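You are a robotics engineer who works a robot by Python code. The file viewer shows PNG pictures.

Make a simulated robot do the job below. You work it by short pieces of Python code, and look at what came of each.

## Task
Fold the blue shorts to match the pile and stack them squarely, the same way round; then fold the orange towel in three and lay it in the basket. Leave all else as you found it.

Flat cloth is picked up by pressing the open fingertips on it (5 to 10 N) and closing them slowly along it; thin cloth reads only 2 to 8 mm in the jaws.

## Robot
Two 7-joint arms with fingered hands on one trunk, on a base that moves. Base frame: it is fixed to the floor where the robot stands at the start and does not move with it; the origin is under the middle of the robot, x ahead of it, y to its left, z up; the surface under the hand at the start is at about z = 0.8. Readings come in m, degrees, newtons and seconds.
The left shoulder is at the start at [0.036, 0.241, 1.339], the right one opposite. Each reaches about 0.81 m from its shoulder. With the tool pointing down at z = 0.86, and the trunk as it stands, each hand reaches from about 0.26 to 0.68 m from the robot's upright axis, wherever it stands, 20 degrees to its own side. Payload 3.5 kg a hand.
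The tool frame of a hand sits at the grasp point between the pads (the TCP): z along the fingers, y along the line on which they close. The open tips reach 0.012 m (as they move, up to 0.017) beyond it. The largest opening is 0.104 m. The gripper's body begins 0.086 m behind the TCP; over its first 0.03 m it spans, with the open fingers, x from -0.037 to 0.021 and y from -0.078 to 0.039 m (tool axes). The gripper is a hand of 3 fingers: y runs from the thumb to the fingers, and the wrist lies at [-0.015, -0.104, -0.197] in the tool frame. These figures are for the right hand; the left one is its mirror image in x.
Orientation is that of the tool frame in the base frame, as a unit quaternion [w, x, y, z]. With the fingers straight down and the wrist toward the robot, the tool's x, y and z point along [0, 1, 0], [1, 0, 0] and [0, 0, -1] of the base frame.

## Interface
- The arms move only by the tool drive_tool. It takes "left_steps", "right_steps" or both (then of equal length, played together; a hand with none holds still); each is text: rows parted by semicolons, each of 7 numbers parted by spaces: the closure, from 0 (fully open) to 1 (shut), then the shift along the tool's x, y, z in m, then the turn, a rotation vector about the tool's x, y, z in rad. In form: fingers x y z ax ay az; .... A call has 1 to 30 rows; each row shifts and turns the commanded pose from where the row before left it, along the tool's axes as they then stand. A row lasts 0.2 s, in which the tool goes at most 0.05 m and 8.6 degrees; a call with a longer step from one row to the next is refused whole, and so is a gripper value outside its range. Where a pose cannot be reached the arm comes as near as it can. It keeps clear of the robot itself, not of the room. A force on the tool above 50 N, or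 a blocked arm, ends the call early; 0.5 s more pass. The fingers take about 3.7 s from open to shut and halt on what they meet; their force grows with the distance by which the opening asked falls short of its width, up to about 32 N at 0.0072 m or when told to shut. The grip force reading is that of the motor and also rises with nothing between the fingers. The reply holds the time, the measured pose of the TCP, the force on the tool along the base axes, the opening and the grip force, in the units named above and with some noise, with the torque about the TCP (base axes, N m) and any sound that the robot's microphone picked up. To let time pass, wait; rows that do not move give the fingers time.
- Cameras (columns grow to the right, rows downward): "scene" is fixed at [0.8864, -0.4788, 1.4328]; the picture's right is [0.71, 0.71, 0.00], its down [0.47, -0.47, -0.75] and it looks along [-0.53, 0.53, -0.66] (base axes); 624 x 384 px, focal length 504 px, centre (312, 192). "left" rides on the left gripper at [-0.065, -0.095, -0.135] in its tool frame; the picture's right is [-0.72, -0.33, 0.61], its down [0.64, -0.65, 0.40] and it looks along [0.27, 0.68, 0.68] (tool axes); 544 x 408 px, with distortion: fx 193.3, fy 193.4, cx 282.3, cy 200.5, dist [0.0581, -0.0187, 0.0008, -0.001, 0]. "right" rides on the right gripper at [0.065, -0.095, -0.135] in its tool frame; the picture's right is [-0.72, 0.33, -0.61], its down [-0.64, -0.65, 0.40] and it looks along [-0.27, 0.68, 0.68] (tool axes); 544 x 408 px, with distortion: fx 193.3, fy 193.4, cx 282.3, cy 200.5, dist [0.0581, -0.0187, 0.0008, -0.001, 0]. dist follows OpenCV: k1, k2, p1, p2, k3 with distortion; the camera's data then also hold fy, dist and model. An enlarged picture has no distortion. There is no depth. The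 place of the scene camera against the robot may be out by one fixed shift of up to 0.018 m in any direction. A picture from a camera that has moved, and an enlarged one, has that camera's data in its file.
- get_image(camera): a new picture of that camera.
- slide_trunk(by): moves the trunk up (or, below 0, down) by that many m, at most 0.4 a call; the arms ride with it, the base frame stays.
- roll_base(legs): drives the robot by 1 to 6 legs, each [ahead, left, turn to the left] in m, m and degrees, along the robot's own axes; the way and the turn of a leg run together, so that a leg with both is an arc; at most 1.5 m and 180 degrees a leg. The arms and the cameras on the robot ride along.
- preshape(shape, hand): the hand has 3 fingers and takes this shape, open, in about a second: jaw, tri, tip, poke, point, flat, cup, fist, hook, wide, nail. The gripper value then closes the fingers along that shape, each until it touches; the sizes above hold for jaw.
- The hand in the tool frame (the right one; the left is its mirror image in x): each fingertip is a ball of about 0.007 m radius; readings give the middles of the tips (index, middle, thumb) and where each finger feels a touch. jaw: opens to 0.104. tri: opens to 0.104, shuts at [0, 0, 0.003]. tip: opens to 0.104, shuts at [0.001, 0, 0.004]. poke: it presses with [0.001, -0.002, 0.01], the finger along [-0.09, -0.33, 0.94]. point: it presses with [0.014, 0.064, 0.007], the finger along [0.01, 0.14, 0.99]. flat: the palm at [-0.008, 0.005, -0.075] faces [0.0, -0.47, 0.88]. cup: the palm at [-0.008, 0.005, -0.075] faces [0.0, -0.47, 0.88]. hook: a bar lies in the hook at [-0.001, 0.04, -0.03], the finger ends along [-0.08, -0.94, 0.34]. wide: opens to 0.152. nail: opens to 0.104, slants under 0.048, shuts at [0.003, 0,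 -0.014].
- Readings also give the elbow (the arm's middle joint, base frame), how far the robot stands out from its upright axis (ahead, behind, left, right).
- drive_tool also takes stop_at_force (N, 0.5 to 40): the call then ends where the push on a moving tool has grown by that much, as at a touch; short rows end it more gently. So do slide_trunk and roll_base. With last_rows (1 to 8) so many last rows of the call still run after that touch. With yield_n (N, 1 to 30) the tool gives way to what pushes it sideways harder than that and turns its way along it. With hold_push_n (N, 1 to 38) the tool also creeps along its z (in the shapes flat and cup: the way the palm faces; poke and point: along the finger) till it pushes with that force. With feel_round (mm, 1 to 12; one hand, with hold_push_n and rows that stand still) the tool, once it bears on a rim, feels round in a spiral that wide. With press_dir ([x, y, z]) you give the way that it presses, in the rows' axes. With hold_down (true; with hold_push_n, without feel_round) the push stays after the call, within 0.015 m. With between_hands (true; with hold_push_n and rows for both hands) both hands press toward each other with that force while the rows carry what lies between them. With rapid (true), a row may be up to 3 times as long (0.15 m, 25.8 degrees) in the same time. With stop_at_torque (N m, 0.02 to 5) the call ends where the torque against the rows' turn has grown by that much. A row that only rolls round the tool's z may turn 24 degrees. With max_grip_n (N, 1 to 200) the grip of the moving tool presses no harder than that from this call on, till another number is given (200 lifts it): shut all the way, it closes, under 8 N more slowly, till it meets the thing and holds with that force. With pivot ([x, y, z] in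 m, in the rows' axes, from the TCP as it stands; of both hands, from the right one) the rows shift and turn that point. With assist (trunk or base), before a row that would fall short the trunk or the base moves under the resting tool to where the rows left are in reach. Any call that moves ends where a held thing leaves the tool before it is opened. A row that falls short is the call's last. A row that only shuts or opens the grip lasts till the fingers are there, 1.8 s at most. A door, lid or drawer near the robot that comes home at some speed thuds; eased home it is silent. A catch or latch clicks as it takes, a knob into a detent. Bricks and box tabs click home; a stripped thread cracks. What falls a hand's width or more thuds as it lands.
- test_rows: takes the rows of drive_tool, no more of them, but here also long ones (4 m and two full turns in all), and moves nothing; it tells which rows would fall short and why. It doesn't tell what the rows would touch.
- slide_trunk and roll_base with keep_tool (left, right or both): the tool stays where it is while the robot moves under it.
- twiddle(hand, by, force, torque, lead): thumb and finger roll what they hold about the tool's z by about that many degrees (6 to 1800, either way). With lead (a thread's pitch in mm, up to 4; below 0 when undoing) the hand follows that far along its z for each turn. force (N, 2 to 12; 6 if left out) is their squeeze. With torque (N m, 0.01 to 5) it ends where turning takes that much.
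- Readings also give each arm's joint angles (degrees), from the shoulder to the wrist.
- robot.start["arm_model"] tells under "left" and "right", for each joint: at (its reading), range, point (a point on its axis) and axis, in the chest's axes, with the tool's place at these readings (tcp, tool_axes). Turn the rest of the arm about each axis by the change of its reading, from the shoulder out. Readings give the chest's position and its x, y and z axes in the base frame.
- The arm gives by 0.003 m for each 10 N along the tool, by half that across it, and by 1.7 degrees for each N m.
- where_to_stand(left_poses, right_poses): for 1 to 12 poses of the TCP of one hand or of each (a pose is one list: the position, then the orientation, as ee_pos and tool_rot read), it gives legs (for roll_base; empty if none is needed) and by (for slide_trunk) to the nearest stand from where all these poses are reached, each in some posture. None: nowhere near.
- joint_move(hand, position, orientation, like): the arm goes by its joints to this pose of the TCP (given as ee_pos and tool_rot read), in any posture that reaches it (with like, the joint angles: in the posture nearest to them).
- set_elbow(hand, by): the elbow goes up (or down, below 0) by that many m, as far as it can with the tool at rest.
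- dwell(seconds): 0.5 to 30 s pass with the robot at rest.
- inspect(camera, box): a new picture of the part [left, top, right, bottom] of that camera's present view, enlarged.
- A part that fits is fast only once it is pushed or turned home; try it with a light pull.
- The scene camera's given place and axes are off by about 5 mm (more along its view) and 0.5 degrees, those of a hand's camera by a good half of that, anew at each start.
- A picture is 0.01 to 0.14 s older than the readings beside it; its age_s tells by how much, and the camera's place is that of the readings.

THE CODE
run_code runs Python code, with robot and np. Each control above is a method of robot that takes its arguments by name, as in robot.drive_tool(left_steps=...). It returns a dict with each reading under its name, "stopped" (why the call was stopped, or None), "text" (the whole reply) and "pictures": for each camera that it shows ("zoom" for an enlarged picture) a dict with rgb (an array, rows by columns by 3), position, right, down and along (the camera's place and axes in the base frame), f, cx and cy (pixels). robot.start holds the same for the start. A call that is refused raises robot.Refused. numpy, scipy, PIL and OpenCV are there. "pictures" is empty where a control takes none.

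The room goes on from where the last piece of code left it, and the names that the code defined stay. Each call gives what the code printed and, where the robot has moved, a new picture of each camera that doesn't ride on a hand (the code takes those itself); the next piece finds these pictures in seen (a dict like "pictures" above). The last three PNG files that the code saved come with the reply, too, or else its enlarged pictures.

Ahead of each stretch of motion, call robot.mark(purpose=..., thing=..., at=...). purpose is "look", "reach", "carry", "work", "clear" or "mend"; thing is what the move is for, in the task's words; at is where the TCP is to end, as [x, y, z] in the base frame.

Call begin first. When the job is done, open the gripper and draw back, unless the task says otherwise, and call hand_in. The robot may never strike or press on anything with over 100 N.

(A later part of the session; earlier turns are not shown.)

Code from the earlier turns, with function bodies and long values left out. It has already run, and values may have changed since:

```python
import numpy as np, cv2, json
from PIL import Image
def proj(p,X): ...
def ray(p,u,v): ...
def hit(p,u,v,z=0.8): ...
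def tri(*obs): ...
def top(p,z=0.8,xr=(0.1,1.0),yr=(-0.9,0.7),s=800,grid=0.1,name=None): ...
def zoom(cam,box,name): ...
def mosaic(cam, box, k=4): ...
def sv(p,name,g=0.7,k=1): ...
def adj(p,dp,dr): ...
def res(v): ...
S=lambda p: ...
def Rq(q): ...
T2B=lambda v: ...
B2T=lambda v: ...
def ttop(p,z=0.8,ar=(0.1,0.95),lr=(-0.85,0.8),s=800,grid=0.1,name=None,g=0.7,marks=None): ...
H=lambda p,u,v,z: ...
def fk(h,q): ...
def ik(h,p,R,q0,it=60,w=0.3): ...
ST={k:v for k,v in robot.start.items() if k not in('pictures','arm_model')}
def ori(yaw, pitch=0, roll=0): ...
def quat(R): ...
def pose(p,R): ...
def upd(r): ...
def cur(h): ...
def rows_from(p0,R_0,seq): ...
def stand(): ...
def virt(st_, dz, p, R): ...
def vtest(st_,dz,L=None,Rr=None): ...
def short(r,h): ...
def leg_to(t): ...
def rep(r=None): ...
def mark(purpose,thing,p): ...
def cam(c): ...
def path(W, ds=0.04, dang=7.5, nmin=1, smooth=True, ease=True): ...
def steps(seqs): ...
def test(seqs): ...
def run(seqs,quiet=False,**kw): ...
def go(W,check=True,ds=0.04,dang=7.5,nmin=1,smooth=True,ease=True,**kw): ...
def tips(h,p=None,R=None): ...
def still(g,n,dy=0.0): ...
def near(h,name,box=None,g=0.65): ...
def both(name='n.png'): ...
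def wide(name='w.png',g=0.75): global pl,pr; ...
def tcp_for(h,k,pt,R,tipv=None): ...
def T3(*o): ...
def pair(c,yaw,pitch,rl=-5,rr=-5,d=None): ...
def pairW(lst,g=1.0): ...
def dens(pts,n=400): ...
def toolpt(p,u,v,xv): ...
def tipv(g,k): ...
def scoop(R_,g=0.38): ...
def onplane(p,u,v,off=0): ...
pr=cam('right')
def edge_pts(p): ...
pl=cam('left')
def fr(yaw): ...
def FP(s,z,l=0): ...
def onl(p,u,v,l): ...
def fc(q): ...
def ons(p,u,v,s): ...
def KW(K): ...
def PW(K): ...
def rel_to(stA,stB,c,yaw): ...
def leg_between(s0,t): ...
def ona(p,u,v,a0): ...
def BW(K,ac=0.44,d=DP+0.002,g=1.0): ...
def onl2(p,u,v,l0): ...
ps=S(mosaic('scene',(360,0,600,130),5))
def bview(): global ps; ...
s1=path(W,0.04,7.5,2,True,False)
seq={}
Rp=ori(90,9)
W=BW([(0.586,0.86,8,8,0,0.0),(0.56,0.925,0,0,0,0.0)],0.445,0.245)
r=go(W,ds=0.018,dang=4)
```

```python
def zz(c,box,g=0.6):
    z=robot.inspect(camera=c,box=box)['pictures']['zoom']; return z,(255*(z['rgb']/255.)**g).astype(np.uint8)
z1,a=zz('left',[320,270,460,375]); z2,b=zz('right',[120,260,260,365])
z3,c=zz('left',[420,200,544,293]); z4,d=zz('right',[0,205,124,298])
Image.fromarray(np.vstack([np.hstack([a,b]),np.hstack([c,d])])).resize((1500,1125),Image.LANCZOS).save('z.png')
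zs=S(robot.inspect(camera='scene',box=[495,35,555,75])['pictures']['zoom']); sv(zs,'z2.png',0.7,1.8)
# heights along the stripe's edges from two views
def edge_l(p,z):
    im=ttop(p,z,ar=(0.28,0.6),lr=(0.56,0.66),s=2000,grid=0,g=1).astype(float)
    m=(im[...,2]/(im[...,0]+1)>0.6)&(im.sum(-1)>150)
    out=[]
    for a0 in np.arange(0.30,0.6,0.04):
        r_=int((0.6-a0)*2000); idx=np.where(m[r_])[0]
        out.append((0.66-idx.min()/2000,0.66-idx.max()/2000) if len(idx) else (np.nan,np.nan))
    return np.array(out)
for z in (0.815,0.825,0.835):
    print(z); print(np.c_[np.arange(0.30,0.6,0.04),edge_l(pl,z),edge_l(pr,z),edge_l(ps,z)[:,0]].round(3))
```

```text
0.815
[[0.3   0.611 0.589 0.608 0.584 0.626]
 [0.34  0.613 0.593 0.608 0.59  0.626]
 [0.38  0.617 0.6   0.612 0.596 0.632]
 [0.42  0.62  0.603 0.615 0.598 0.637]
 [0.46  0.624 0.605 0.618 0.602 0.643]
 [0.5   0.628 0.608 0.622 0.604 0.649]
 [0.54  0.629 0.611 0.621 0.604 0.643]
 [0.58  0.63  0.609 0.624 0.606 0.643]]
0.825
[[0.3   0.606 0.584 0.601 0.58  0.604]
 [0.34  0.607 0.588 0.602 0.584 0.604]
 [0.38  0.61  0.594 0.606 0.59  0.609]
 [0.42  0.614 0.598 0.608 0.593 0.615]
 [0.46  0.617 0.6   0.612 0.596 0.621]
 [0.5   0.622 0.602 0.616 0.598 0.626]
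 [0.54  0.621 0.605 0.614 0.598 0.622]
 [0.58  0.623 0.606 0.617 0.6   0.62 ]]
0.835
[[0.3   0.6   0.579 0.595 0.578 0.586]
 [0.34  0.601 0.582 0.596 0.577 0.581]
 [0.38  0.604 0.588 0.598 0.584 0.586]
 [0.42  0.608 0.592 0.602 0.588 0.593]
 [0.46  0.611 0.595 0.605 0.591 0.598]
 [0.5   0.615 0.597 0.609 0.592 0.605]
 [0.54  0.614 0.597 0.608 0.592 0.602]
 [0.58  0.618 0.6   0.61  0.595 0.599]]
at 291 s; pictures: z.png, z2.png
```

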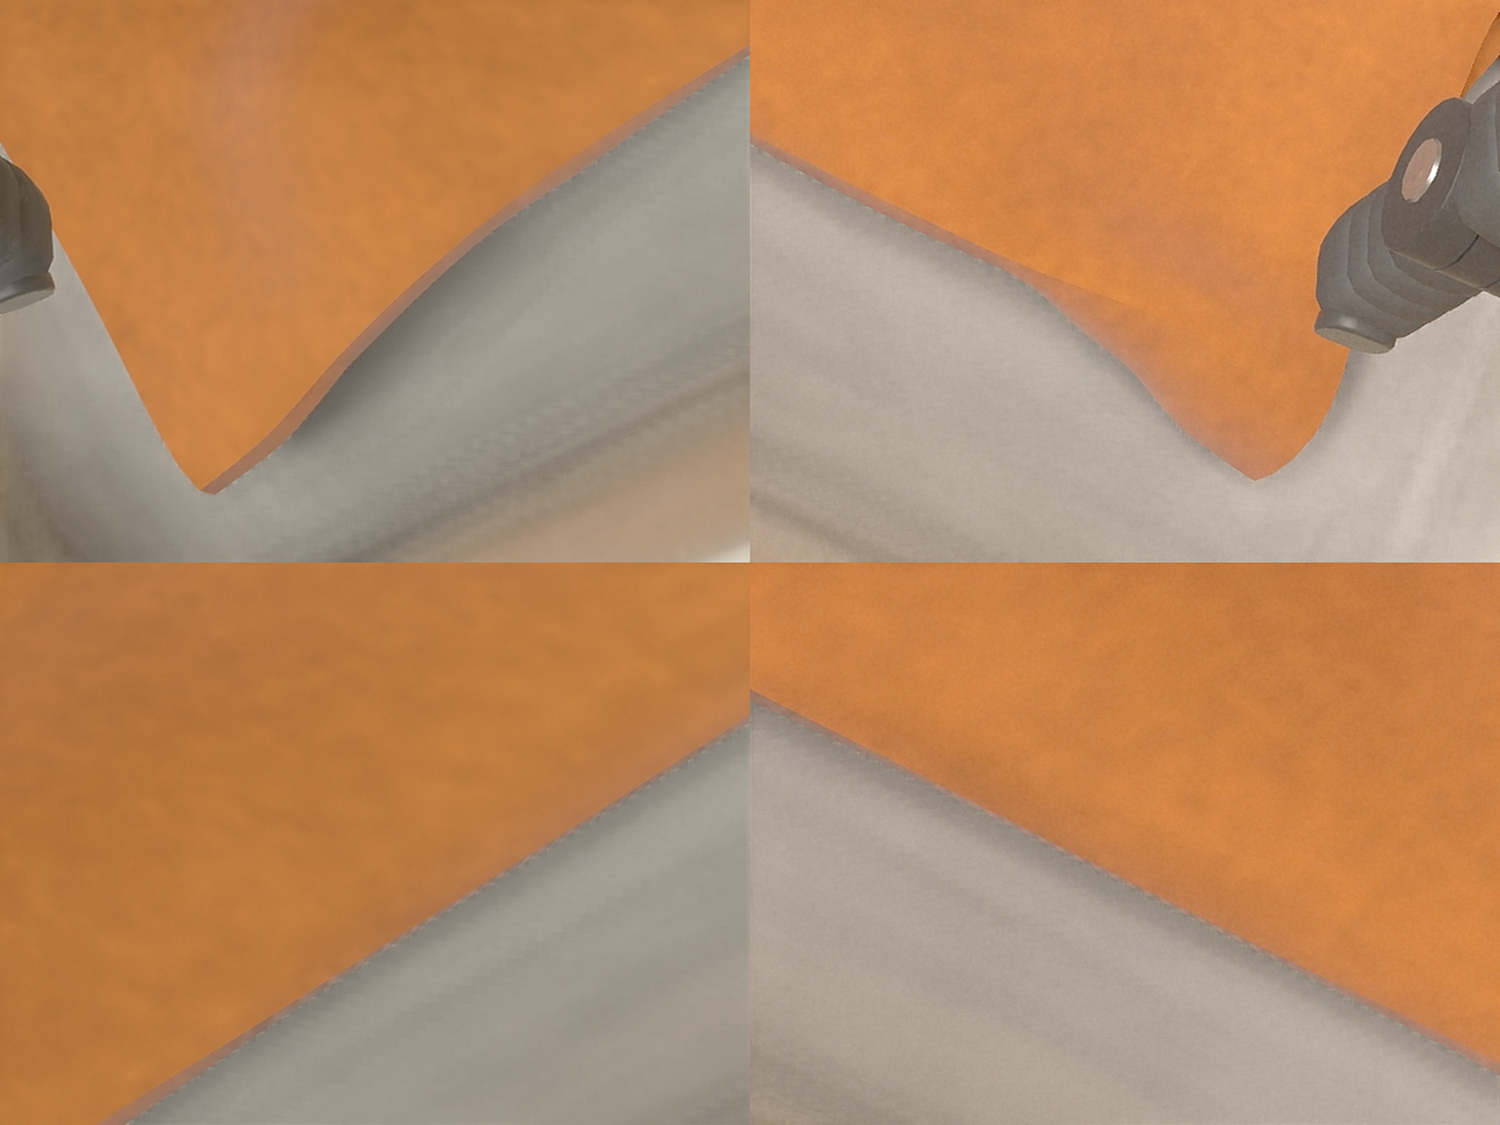

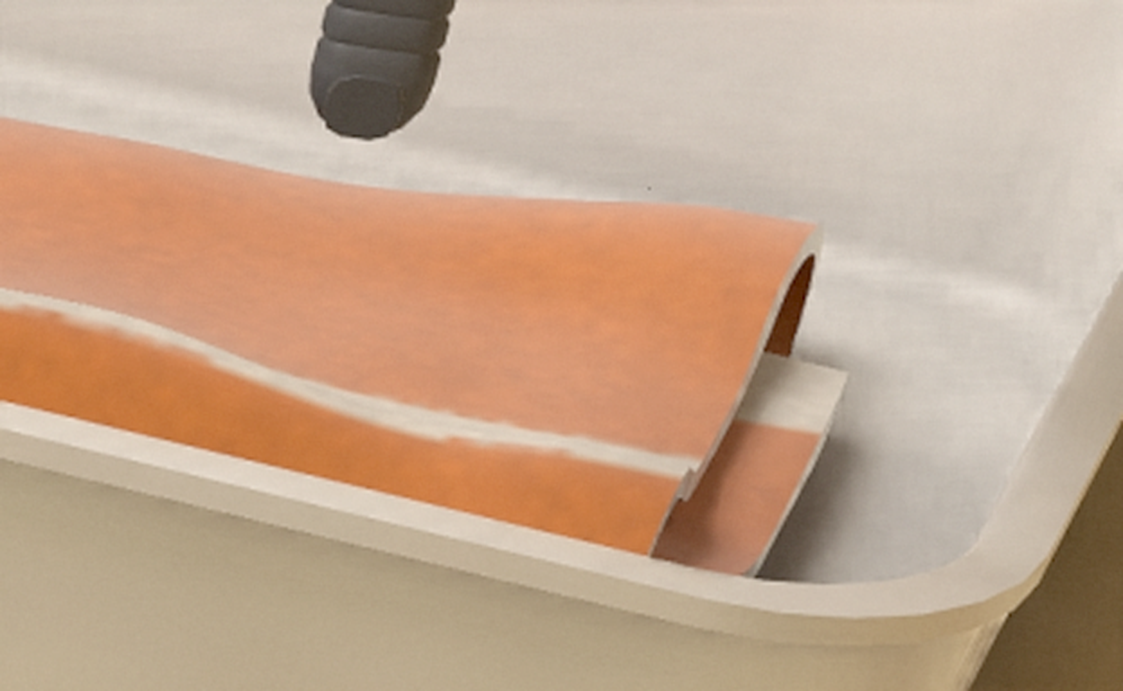

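```python
from scipy.ndimage import gaussian_filter as gf_
def tiles(c,boxes): return [robot.inspect(camera=c,box=b)['pictures']['zoom'] for b in boxes]
def gridb(x0,x1,y0,y1,w=136,h=102):
    xs=np.linspace(x0,x1-w,int(np.ceil((x1-x0-w)/(w*0.85)))+1); ys=np.linspace(y0,y1-h,int(np.ceil((y1-y0-h)/(h*0.85)))+1)
    return [[int(x),int(y),int(x+w),int(y+h)] for x in xs for y in ys]
TL=tiles('left',gridb(272,544,36,366)); TR=tiles('right',gridb(0,290,32,355))
ar=(0.26,0.63); lr=(0.46,0.72); sc=2000
A_=ar[1]-np.arange(int((ar[1]-ar[0])*sc))/sc; L_=lr[1]-np.arange(int((lr[1]-lr[0])*sc))/sc
LL,AA=np.meshgrid(L_,A_)
def warp(T,z):
    P=T2B(np.stack([AA,LL,np.full_like(AA,z)],-1)); acc=np.zeros(AA.shape,np.float32); wt=np.zeros(AA.shape,np.float32)
    for p in T:
        uv=np.nan_to_num(proj(p,P),nan=-10).astype(np.float32); hh,ww=p['rgb'].shape[:2]
        w=np.clip(np.minimum(np.minimum(uv[...,0],ww-1-uv[...,0]),np.minimum(uv[...,1],hh-1-uv[...,1])),0,15)
        if w.max()<=0: continue
        g=np.log(p['rgb'].astype(np.float32).sum(-1)+1)
        acc+=w*cv2.remap(g,uv[...,0],uv[...,1],cv2.INTER_LINEAR); wt+=w
    return acc/np.maximum(wt,1e-6),wt>0
zs_=np.arange(0.80,0.852,0.002)
WL=[warp(TL,z) for z in zs_]; WR=[warp(TR,z) for z in zs_]
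def bp(x): 
    y=gf_(x,1.2)-gf_(x,4); return y/np.sqrt(gf_(y*y,8)+1e-7)
BL=[bp(w[0]) for w in WL]; BR=[bp(w[0]) for w in WR]
best=[]
for dl in range(-20,21,2):
    C=np.array([gf_(a*np.roll(b,dl,1),10)*(ma[1]&mb[1]) for a,b,ma,mb in zip(BL,BR,WL,WR)]); best.append((C.max(0)[250:450,100:400].mean(),dl))
print([(round(float(a),3),b) for a,b in best])
dl=max(best)[1]
C=np.array([gf_(a*np.roll(b,dl,1),8)*(ma[1]&mb[1]) for a,b,ma,mb in zip(BL,BR,WL,WR)])
Z=zs_[C.argmax(0)]; Q=C.max(0)
im=cv2.applyColorMap(((Z-0.80)/0.05*255).astype(np.uint8),cv2.COLORMAP_JET)[...,::-1].copy(); im[Q<0.25]=0
Image.fromarray(im).resize((780,1110)).save('h.png')
for a0 in (0.36,0.40,0.44,0.48,0.52):
    r_=int((ar[1]-a0)*sc); Cm=C[:,r_-20:r_+20].mean(1)
    print(a0,' '.join(f'{(zs_[Cm[:,int((lr[1]-l)*sc)].argmax()]-0.8)*1000:3.0f}' if Cm[:,int((lr[1]-l)*sc)].max()>0.2 else '  .' for l in np.arange(0.48,0.711,0.01)))
print('    ',' '.join(f'{l*100:3.0f}' for l in np.arange(0.48,0.711,0.01)))
```

```text
[(0.149, -20), (0.131, -18), (0.126, -16), (0.189, -14), (0.417, -12), (0.664, -10), (0.642, -8), (0.355, -6), (0.167, -4), (0.13, -2), (0.134, 0), (0.153, 2), (0.169, 4), (0.167, 6), (0.166, 8), (0.164, 10), (0.167, 12), (0.184, 14), (0.203, 16), (0.212, 18), (0.21, 20)]
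0.36   .   .   .   .   .   .   .  22  22  50  42  50  42  22  10  22  20  20  20  48  38  28  18   8
0.4   .   .  44   .  30  28  26  22  22  24  50  34  42  26  18  20  20  20  22  48  38  28  18   8
0.44   .   2  32  32  32  30  28  24  22  22  50  36  48  34  20   4  22  22  22  48  38  28  18   8
0.48   .   .   .   .  32  30  28  26  24  24  28  42  24  38  24  10  22  22  22  22  22  26  48   6
0.52   .   .   .   .   .   .   .  26  24  24  28  44  36  40  28  14  24  22  22  24  24  30  48  38
      48  49  50  51  52  53  54  55  56  57  58  59  60  61  62  63  64  65  66  67  68  69  70  71
at 296 s; pictures: h.png
```

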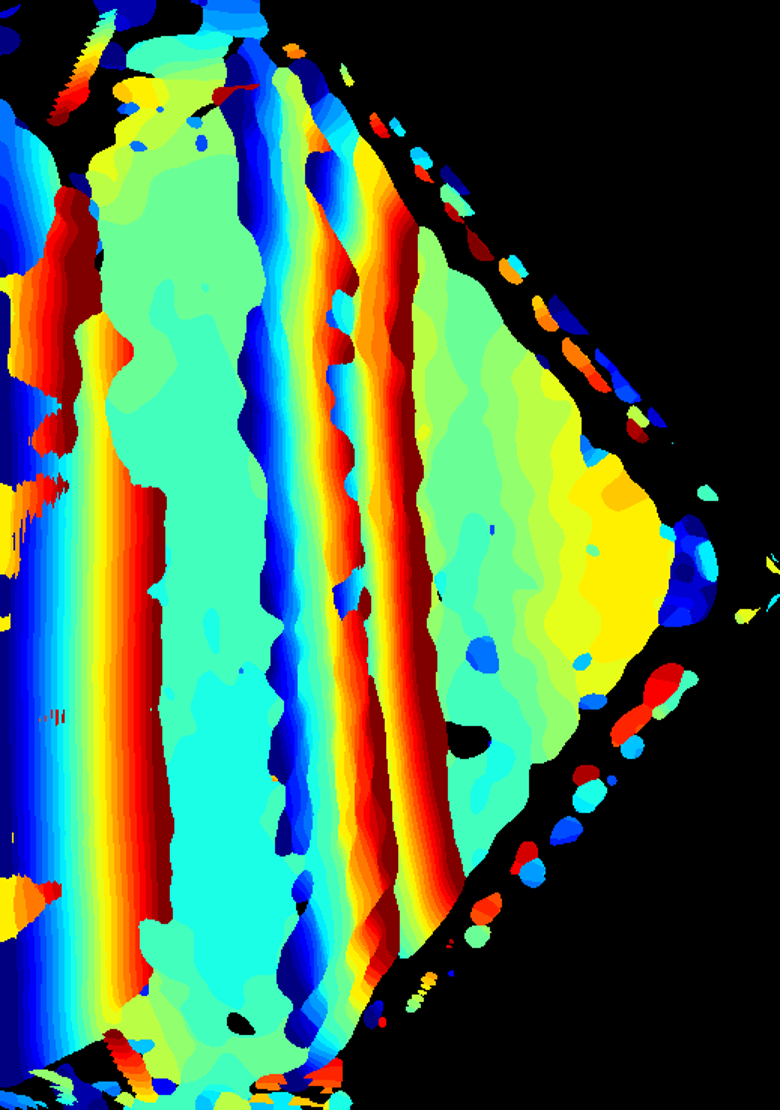

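```python
W={'left':[(0.0,np.array([0.305,0.565,1.0]),ori(82,4)),(0.0,np.array([0.25,0.60,1.09]),ori(58,12))],
   'right':[(0.0,np.array([0.555,0.53,1.0]),ori(82,4)),(0.0,np.array([0.46,0.38,1.09]),ori(58,12))]}
mark('clear','orange towel',(0.355,0.49,1.09))
r=go(W,ds=0.03,dang=6)
ps=S(mosaic('scene',(260,0,600,160),4)); sv(ps,'s.png',0.8,1)
wide()
a=ttop(pl,0.82,ar=(0.15,0.72),lr=(0.40,0.82),s=1300,grid=0.05); b=ttop(pr,0.82,ar=(0.15,0.72),lr=(0.40,0.82),s=1300,grid=0.05)
Image.fromarray(np.hstack([a,b])).save('t.png')
```

```text
stopped: None  t= 298.6
["left joints allow a turn about the tool's z of: [240.0, -110.0]", "right joints allow a turn about the tool's z of: [110.0, -220.0]"]
left [0.2505 0.5999 1.0902] z [ 0.11  0.18 -0.98] y [0.52 0.83 0.21] w 0.0959 gf 0.1 F [ 0.3 -0.6  0.5] elb [-0.05  0.67  1.28] q [122  14 -93 115  64 -96 104]
right [0.4604 0.3796 1.0898] z [ 0.11  0.18 -0.98] y [0.52 0.83 0.21] w 0.0972 gf 0.0 F [0.9 0.5 0. ] elb [ 0.47 -0.01  1.18] q [ 94  84 -62 141  69 -75  53]
stand [-3.80e-02  2.15e-01  5.25e+01] chest [-0.004  0.259  1.173] [0.062 0.142 0.988] [0.55, 0.24, 0.34, 0.6]
at 300 s; pictures: scene, s.png, w.png, t.png
```

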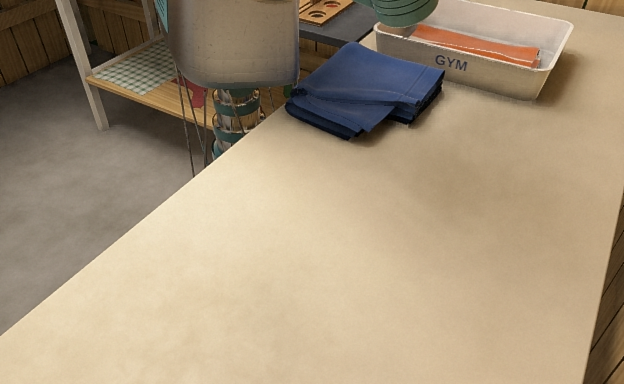

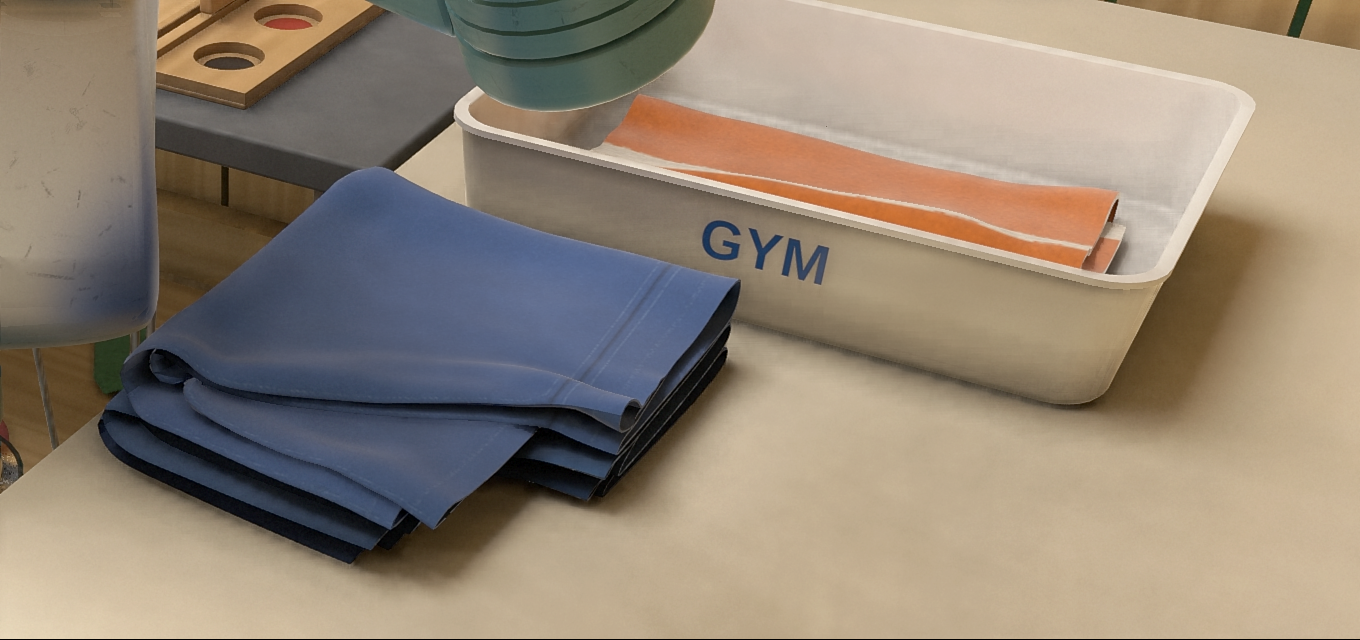

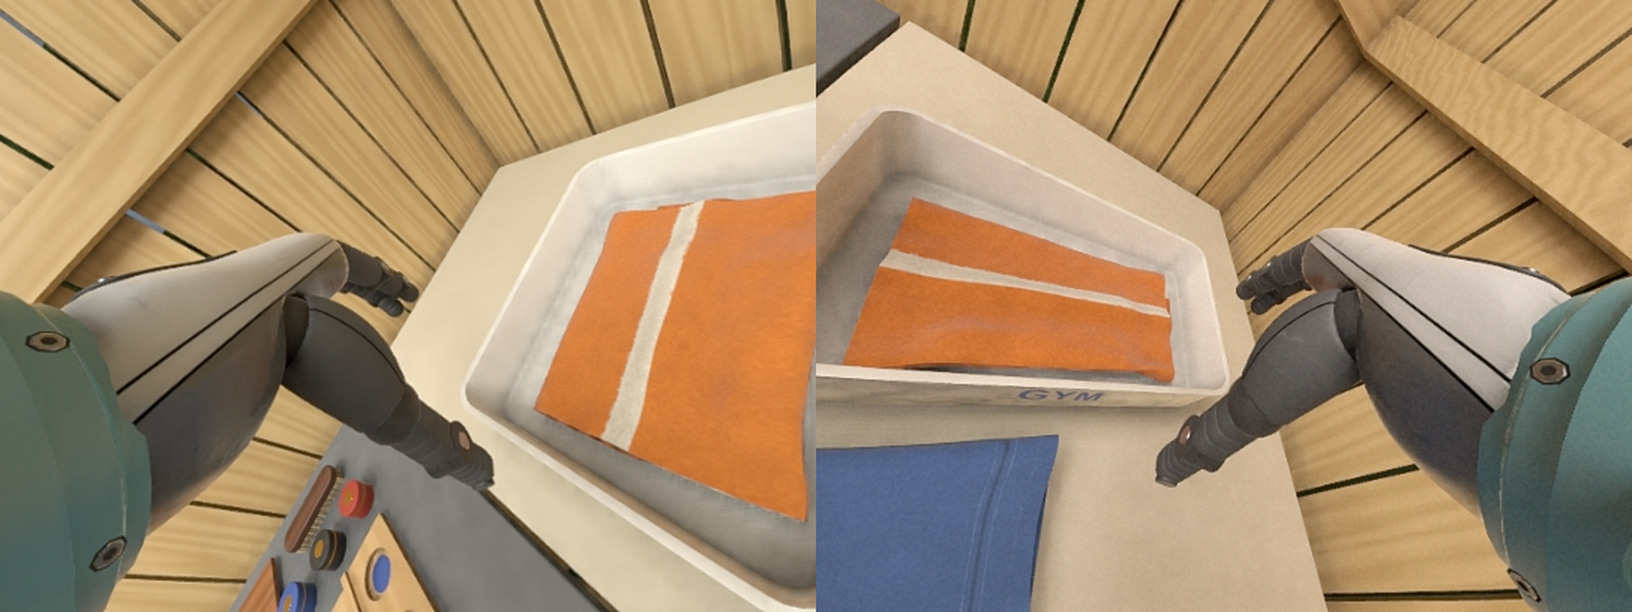

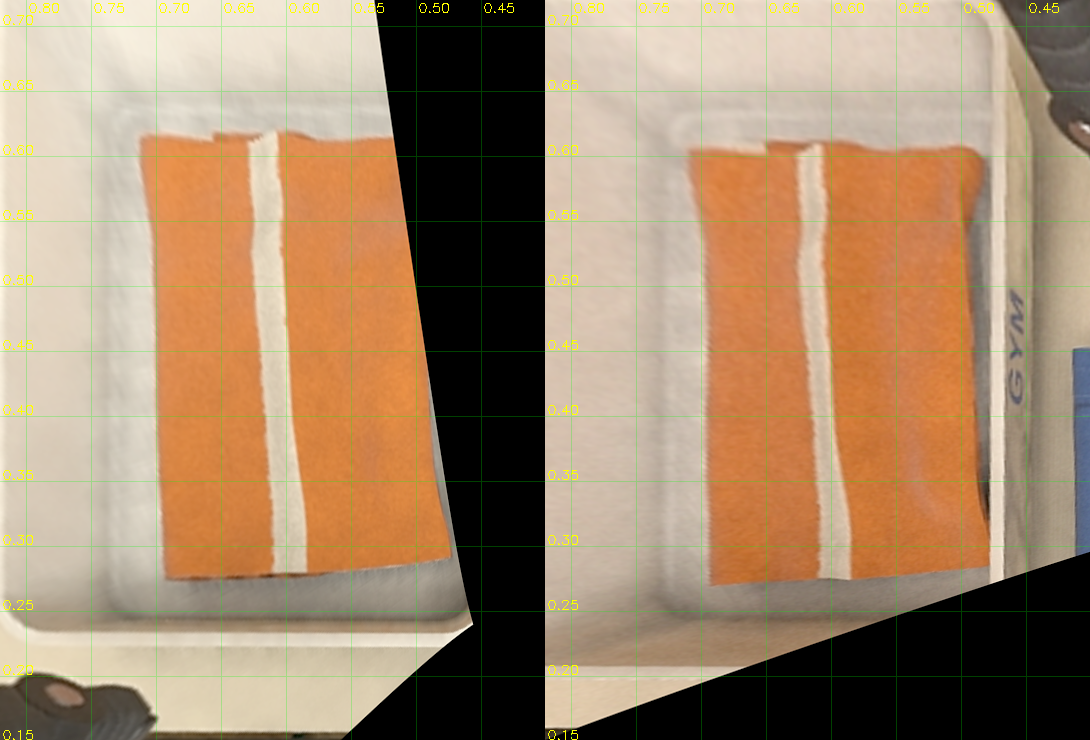

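```python
z1,a=zz('left',[350,255,450,330]); z2,b=zz('left',[444,285,544,360])
z3,c=zz('right',[10,205,130,295]); z4,d=zz('right',[130,200,250,290])
Image.fromarray(np.vstack([np.hstack([a,b]),np.hstack([c,d])])).resize((1500,1125),Image.LANCZOS).save('z.png')
s0_=robot.start['pictures']['scene']['rgb']; s1_=robot.get_image(camera='scene')['pictures']['scene']['rgb']
Image.fromarray(np.vstack([s0_,s1_])).resize((936,1152),Image.LANCZOS).save('c.png')
```

```text
at 304 s; pictures: z.png, c.png
```

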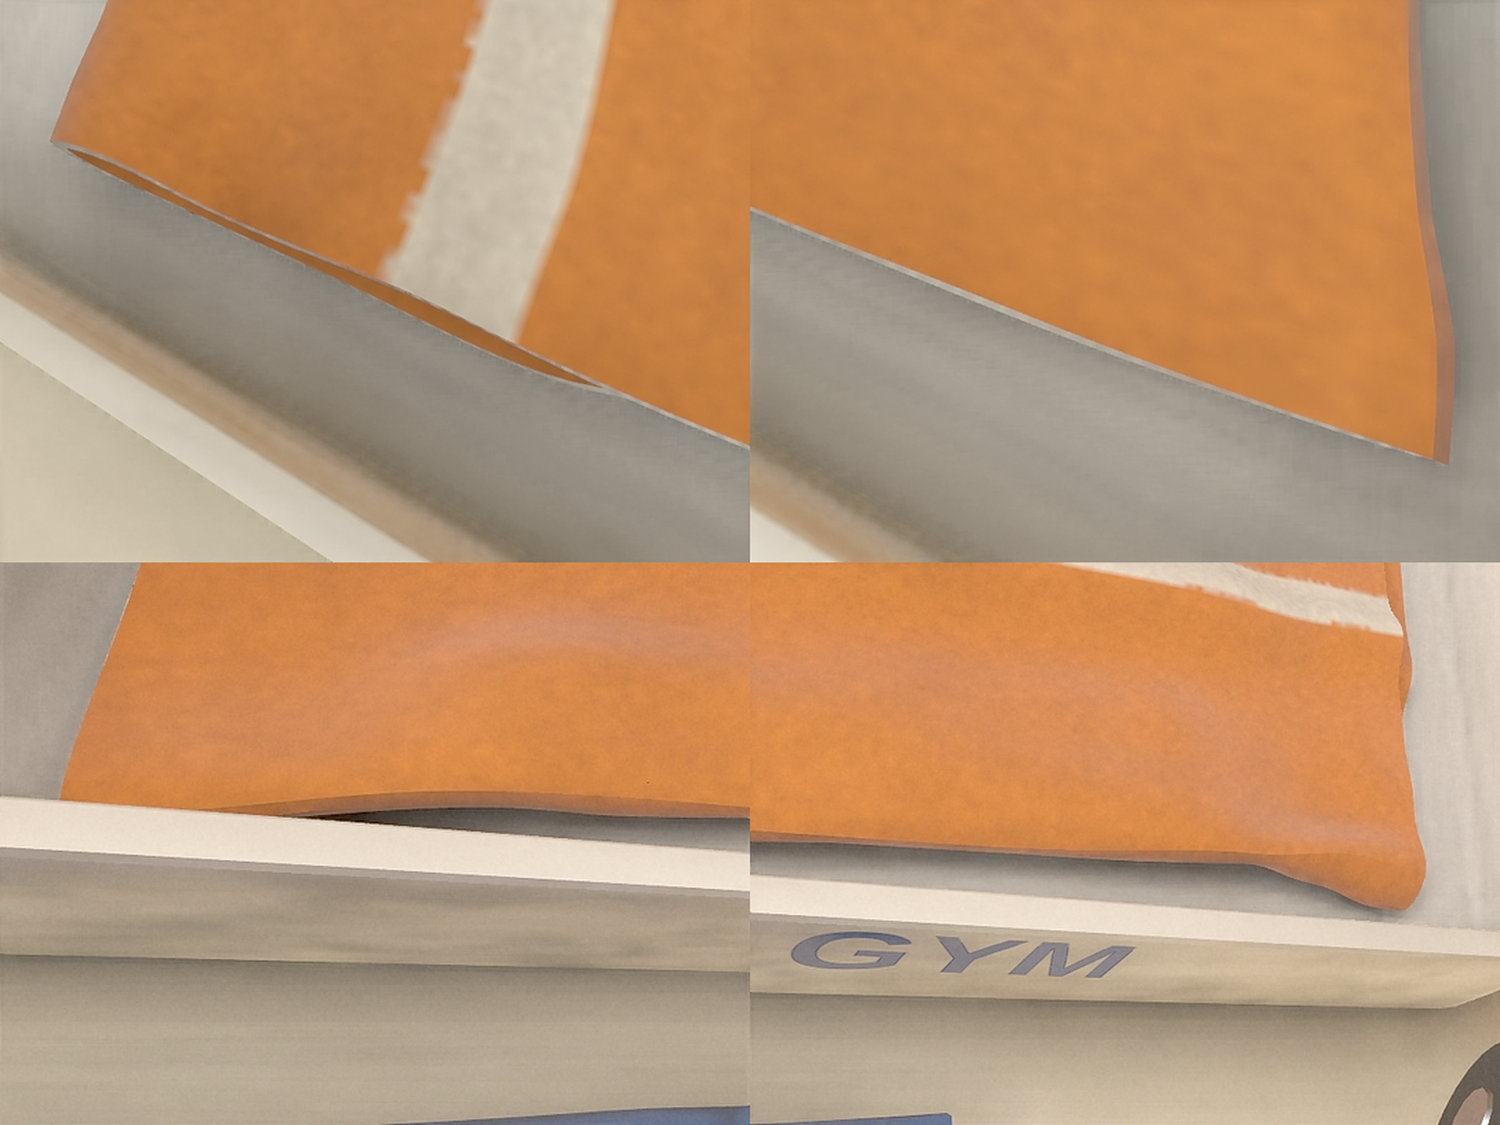

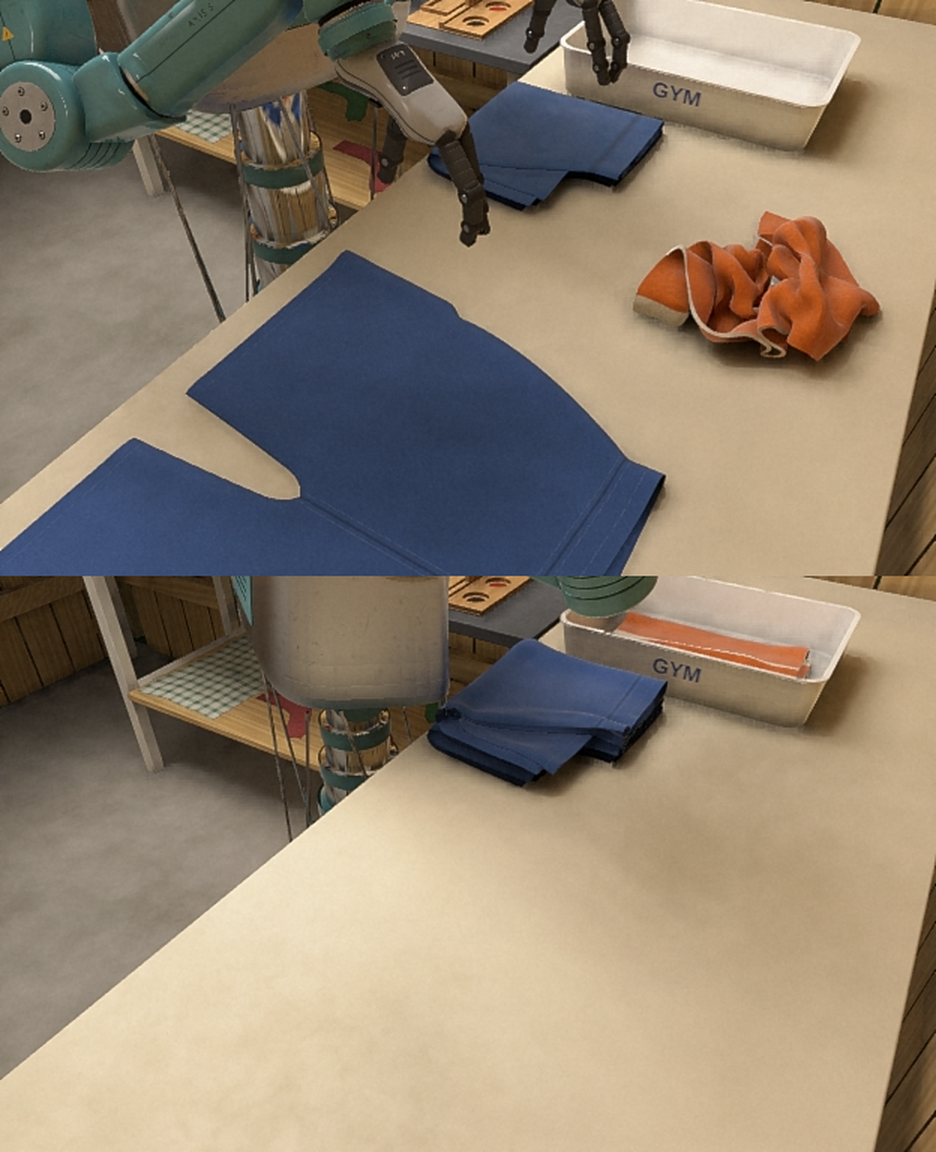

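```python
def zg(c,box,g=0.4):
    z=robot.inspect(camera=c,box=box)['pictures']['zoom']; return z,(255*(z['rgb']/255.)**g).astype(np.uint8)
z1,a=zg('right',[28,215,118,283]); z2,b=zg('right',[100,215,190,283]); z3,c=zg('right',[165,215,255,283])
crop=lambda x:x[110:290]
Image.fromarray(np.vstack([crop(a),crop(b),crop(c)])).resize((1360,1350),Image.LANCZOS).save('z.png')
print(B2T(np.array(z1['position'])).round(3))
```

```text
[0.342 0.311 1.203]
at 306 s; pictures: z.png
```

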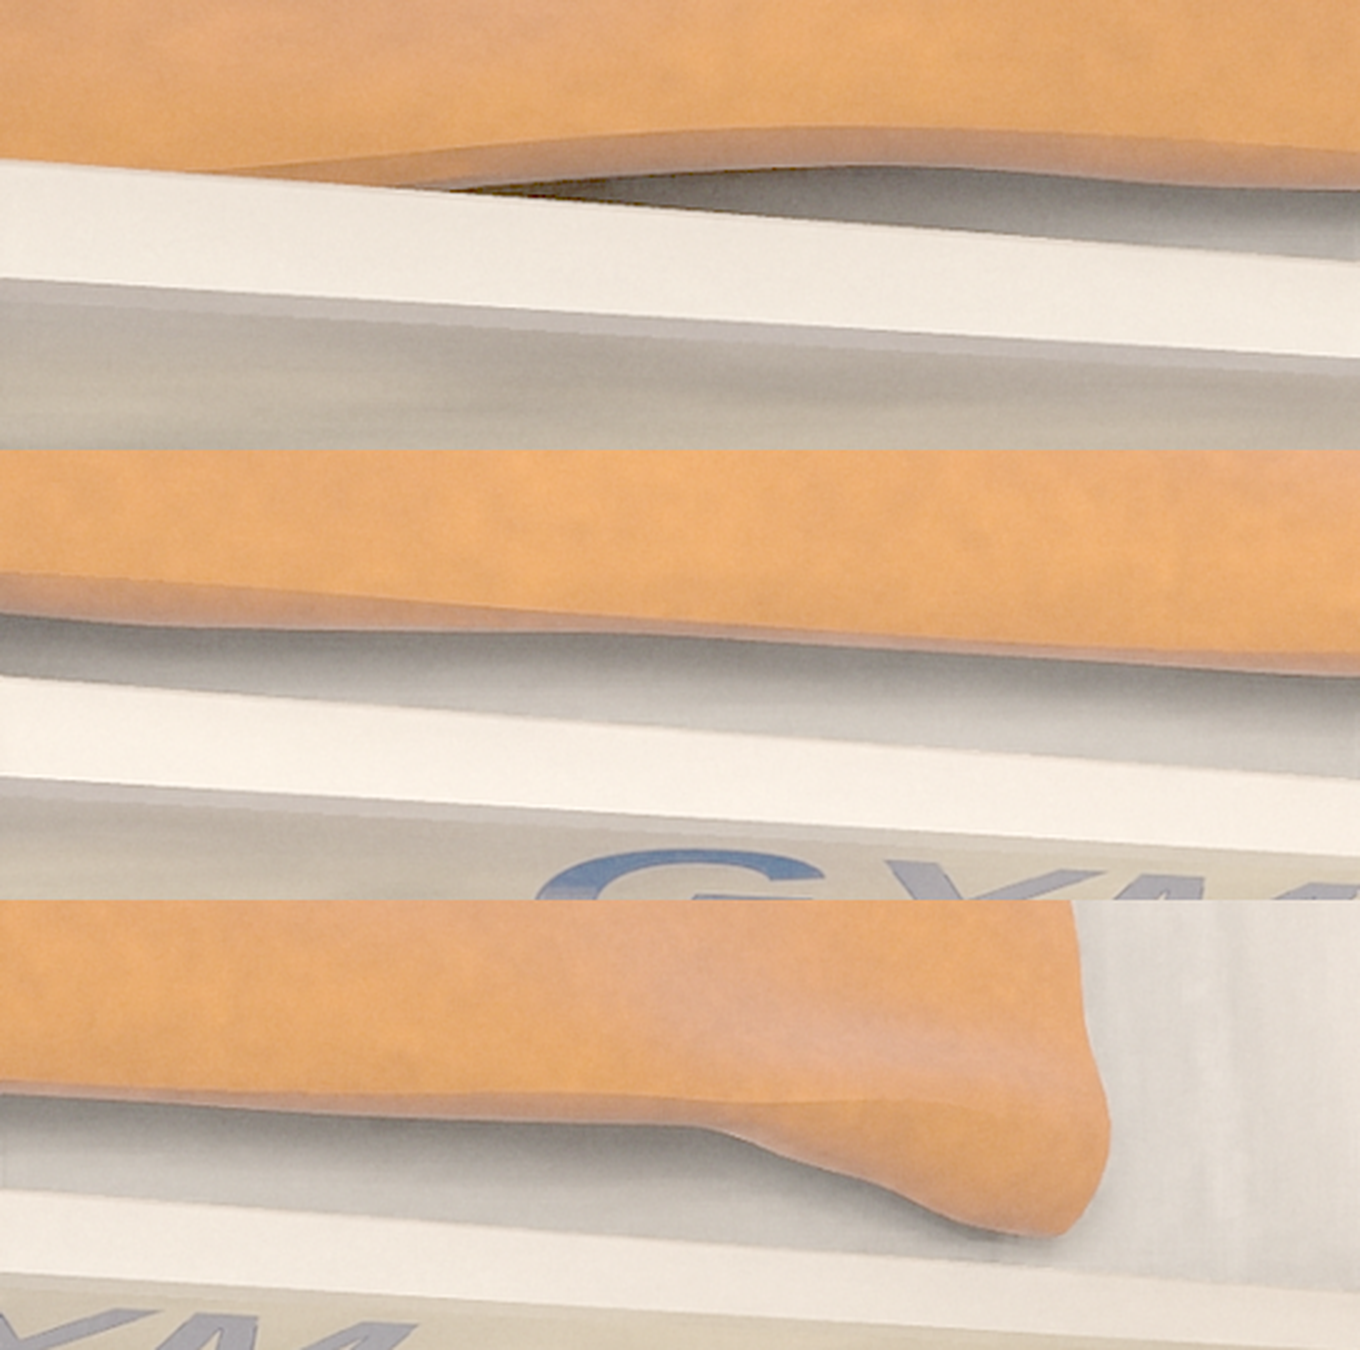

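```python
TL2=tiles('left',gridb(350,544,120,360,96,72)); TR2=tiles('right',gridb(10,250,130,260,96,72))
def warp2(T,z):
    P=T2B(np.stack([AA,LL,np.full_like(AA,z)],-1)); acc=np.zeros(AA.shape,np.float32); wt=np.zeros(AA.shape,np.float32); om=np.zeros(AA.shape,np.float32)
    for p in T:
        uv=np.nan_to_num(proj(p,P),nan=-10).astype(np.float32); hh,ww=p['rgb'].shape[:2]
        w=np.clip(np.minimum(np.minimum(uv[...,0],ww-1-uv[...,0]),np.minimum(uv[...,1],hh-1-uv[...,1])),0,15)
        if w.max()<=0: continue
        if '_g' not in p:
            f=p['rgb'].astype(np.float32); p['_g']=np.log(f[...,:2].sum(-1)+1); p['_m']=(f[...,2]/(f[...,0]+1)<0.45).astype(np.float32)
        acc+=w*cv2.remap(p['_g'],uv[...,0],uv[...,1],cv2.INTER_LINEAR); om+=w*cv2.remap(p['_m'],uv[...,0],uv[...,1],cv2.INTER_LINEAR); wt+=w
    m=cv2.erode(((om/np.maximum(wt,1e-6)>0.95)&(wt>0)).astype(np.uint8),np.ones((5,5),np.uint8)).astype(np.float32)
    x=acc/np.maximum(wt,1e-6)
    nb=lambda s_: cv2.GaussianBlur(x*m,(0,0),s_)/(cv2.GaussianBlur(m,(0,0),s_)+1e-6)
    y=(nb(1.3)-nb(4))*m
    return y/np.sqrt(cv2.GaussianBlur(y*y,(0,0),6)/(cv2.GaussianBlur(m,(0,0),6)+1e-6)+1e-7)*m, m
zs_=np.arange(0.805,0.8451,0.001)
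out=[]
for TA,TB,ax in ((TL,TR,1),(TL2,TR2,1),(TL,TL2,1),(TR,TR2,0)):
    WA=[warp2(TA,z) for z in zs_]; WB=[warp2(TB,z) for z in zs_]
    sc_=[]
    for dl in range(-16,17):
        sc_.append((max((a[0]*np.roll(b[0],dl,ax))[250:500,90:170].mean() for a,b in zip(WA,WB)),dl))
    dl=max(sc_)[1]
    C=np.array([cv2.GaussianBlur(a[0]*np.roll(b[0],dl,ax),(0,0),9) for a,b in zip(WA,WB)])
    Z=zs_[C.argmax(0)]; Q=C.max(0); z0=np.median(Z[250:500,90:150]); print(max(sc_),z0)
    im=cv2.applyColorMap(np.clip((Z-z0+0.008)/0.026*255,0,255).astype(np.uint8),cv2.COLORMAP_JET)[...,::-1].copy(); im[Q<0.2]=0
    out.append(im)
    if TA is TL2:
        for a0 in np.arange(0.60,0.28,-0.02):
            r_=int((ar[1]-a0)*sc)
            print(f'{a0:.2f}',' '.join(f'{(Z[r_,int((lr[1]-l)*sc)]-z0)*1000:3.0f}' if Q[r_,int((lr[1]-l)*sc)]>0.2 else '  .' for l in np.arange(0.48,0.701,0.01)))
        print('    ',' '.join(f'{l*100:3.0f}' for l in np.arange(0.48,0.701,0.01)))
Image.fromarray(np.hstack(out)).resize((1664,592)).save('h.png')
```

```text
(np.float32(0.7910135), -10) 0.8210000000000001
(np.float32(0.7333551), -15) 0.8310000000000001
0.60   .   .   .   .   . -22   .   .  -8   .   .   .   .   .   .   5   .   .   . -15 -16   . -26
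0.58   .   .   .   .   5 -21   4   4   2   2   .  10   .   .   .  13   .  13  13   8   9   .   .
0.56   .   .   .   4   3   2   1   1   0   1   3   9 -19   .   .   2   2   1   1   3   5   5 -22
0.54   .   .   .   8   6   4   3   1   2   2   8  10   .   .   4   2   1   0   0   2   3   2   .
0.52   .   .   .  13  10   8   6   3   3   3   7  13   .   .   .   2   1   1   0   1   1   0   .
0.50   .   .  14  14  11   9   8   5   3   4  13  13   .   .   4   2   1   1   1   2   2   0   .
0.48   .   .  13  13  11   8   7   4   3   3   7 -25   .   .   4   2   1   0   0   0   1  -2   .
0.46   .   .  12  12  11   9   7   4   3   4  11  11   .   .   3   2   1   0   0   0  -1  -2   .
0.44   .   .  11  12  11   9   7   3   2   4   9  11   .   .   2   1   1   0   0  -1  -1  -2   .
0.42   .   8  11  12  12  10   7   4   3   5  11   .   .   .   1   1   1   0   0   1   1  -1   .
0.40   .  10  10  10  10   9   6   3   2   5   9   .   .   2   1   1   1   1   1   2   2 -24 -26
0.38   .   .  10  10  10   8   4   2   2   4  10 -22   .   2   1   0   0   0   1   2   3 -23   .
0.36   .  14  13  13  13  10   4   2   2   3   8   .   .   3   1   1   1   0   2   2   4   .   .
0.34   .  14  14  13  11   5   2   1   1   3   7   .   .   2   1   1   0   1   1   2   2   .   .
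0.32   7  11   7   5   3   2   1   0   1   5   .   .   .   2   1   1   1   1   2   4   4   .   .
0.30  11   9   6   4   3   3   4   3   3   5   .   .   .   4   3   2   1   3   5   8   7   .   .
      48  49  50  51  52  53  54  55  56  57  58  59  60  61  62  63  64  65  66  67  68  69  70
(np.float32(0.8459041), 2) 0.8210000000000001
(np.float32(0.2624602), -16) 0.8320000000000001
at 310 s; pictures: h.png
```

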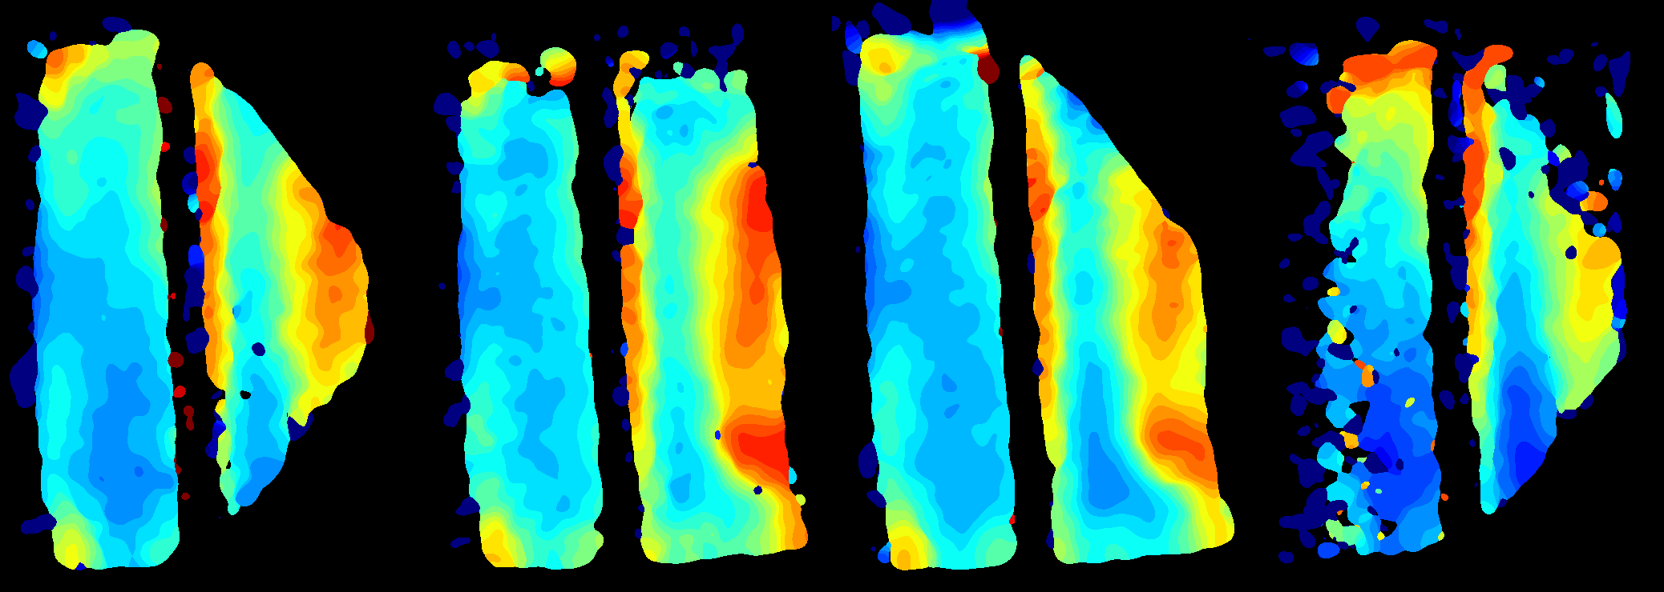

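Request:
hand_in()

```text
Handed in.
```

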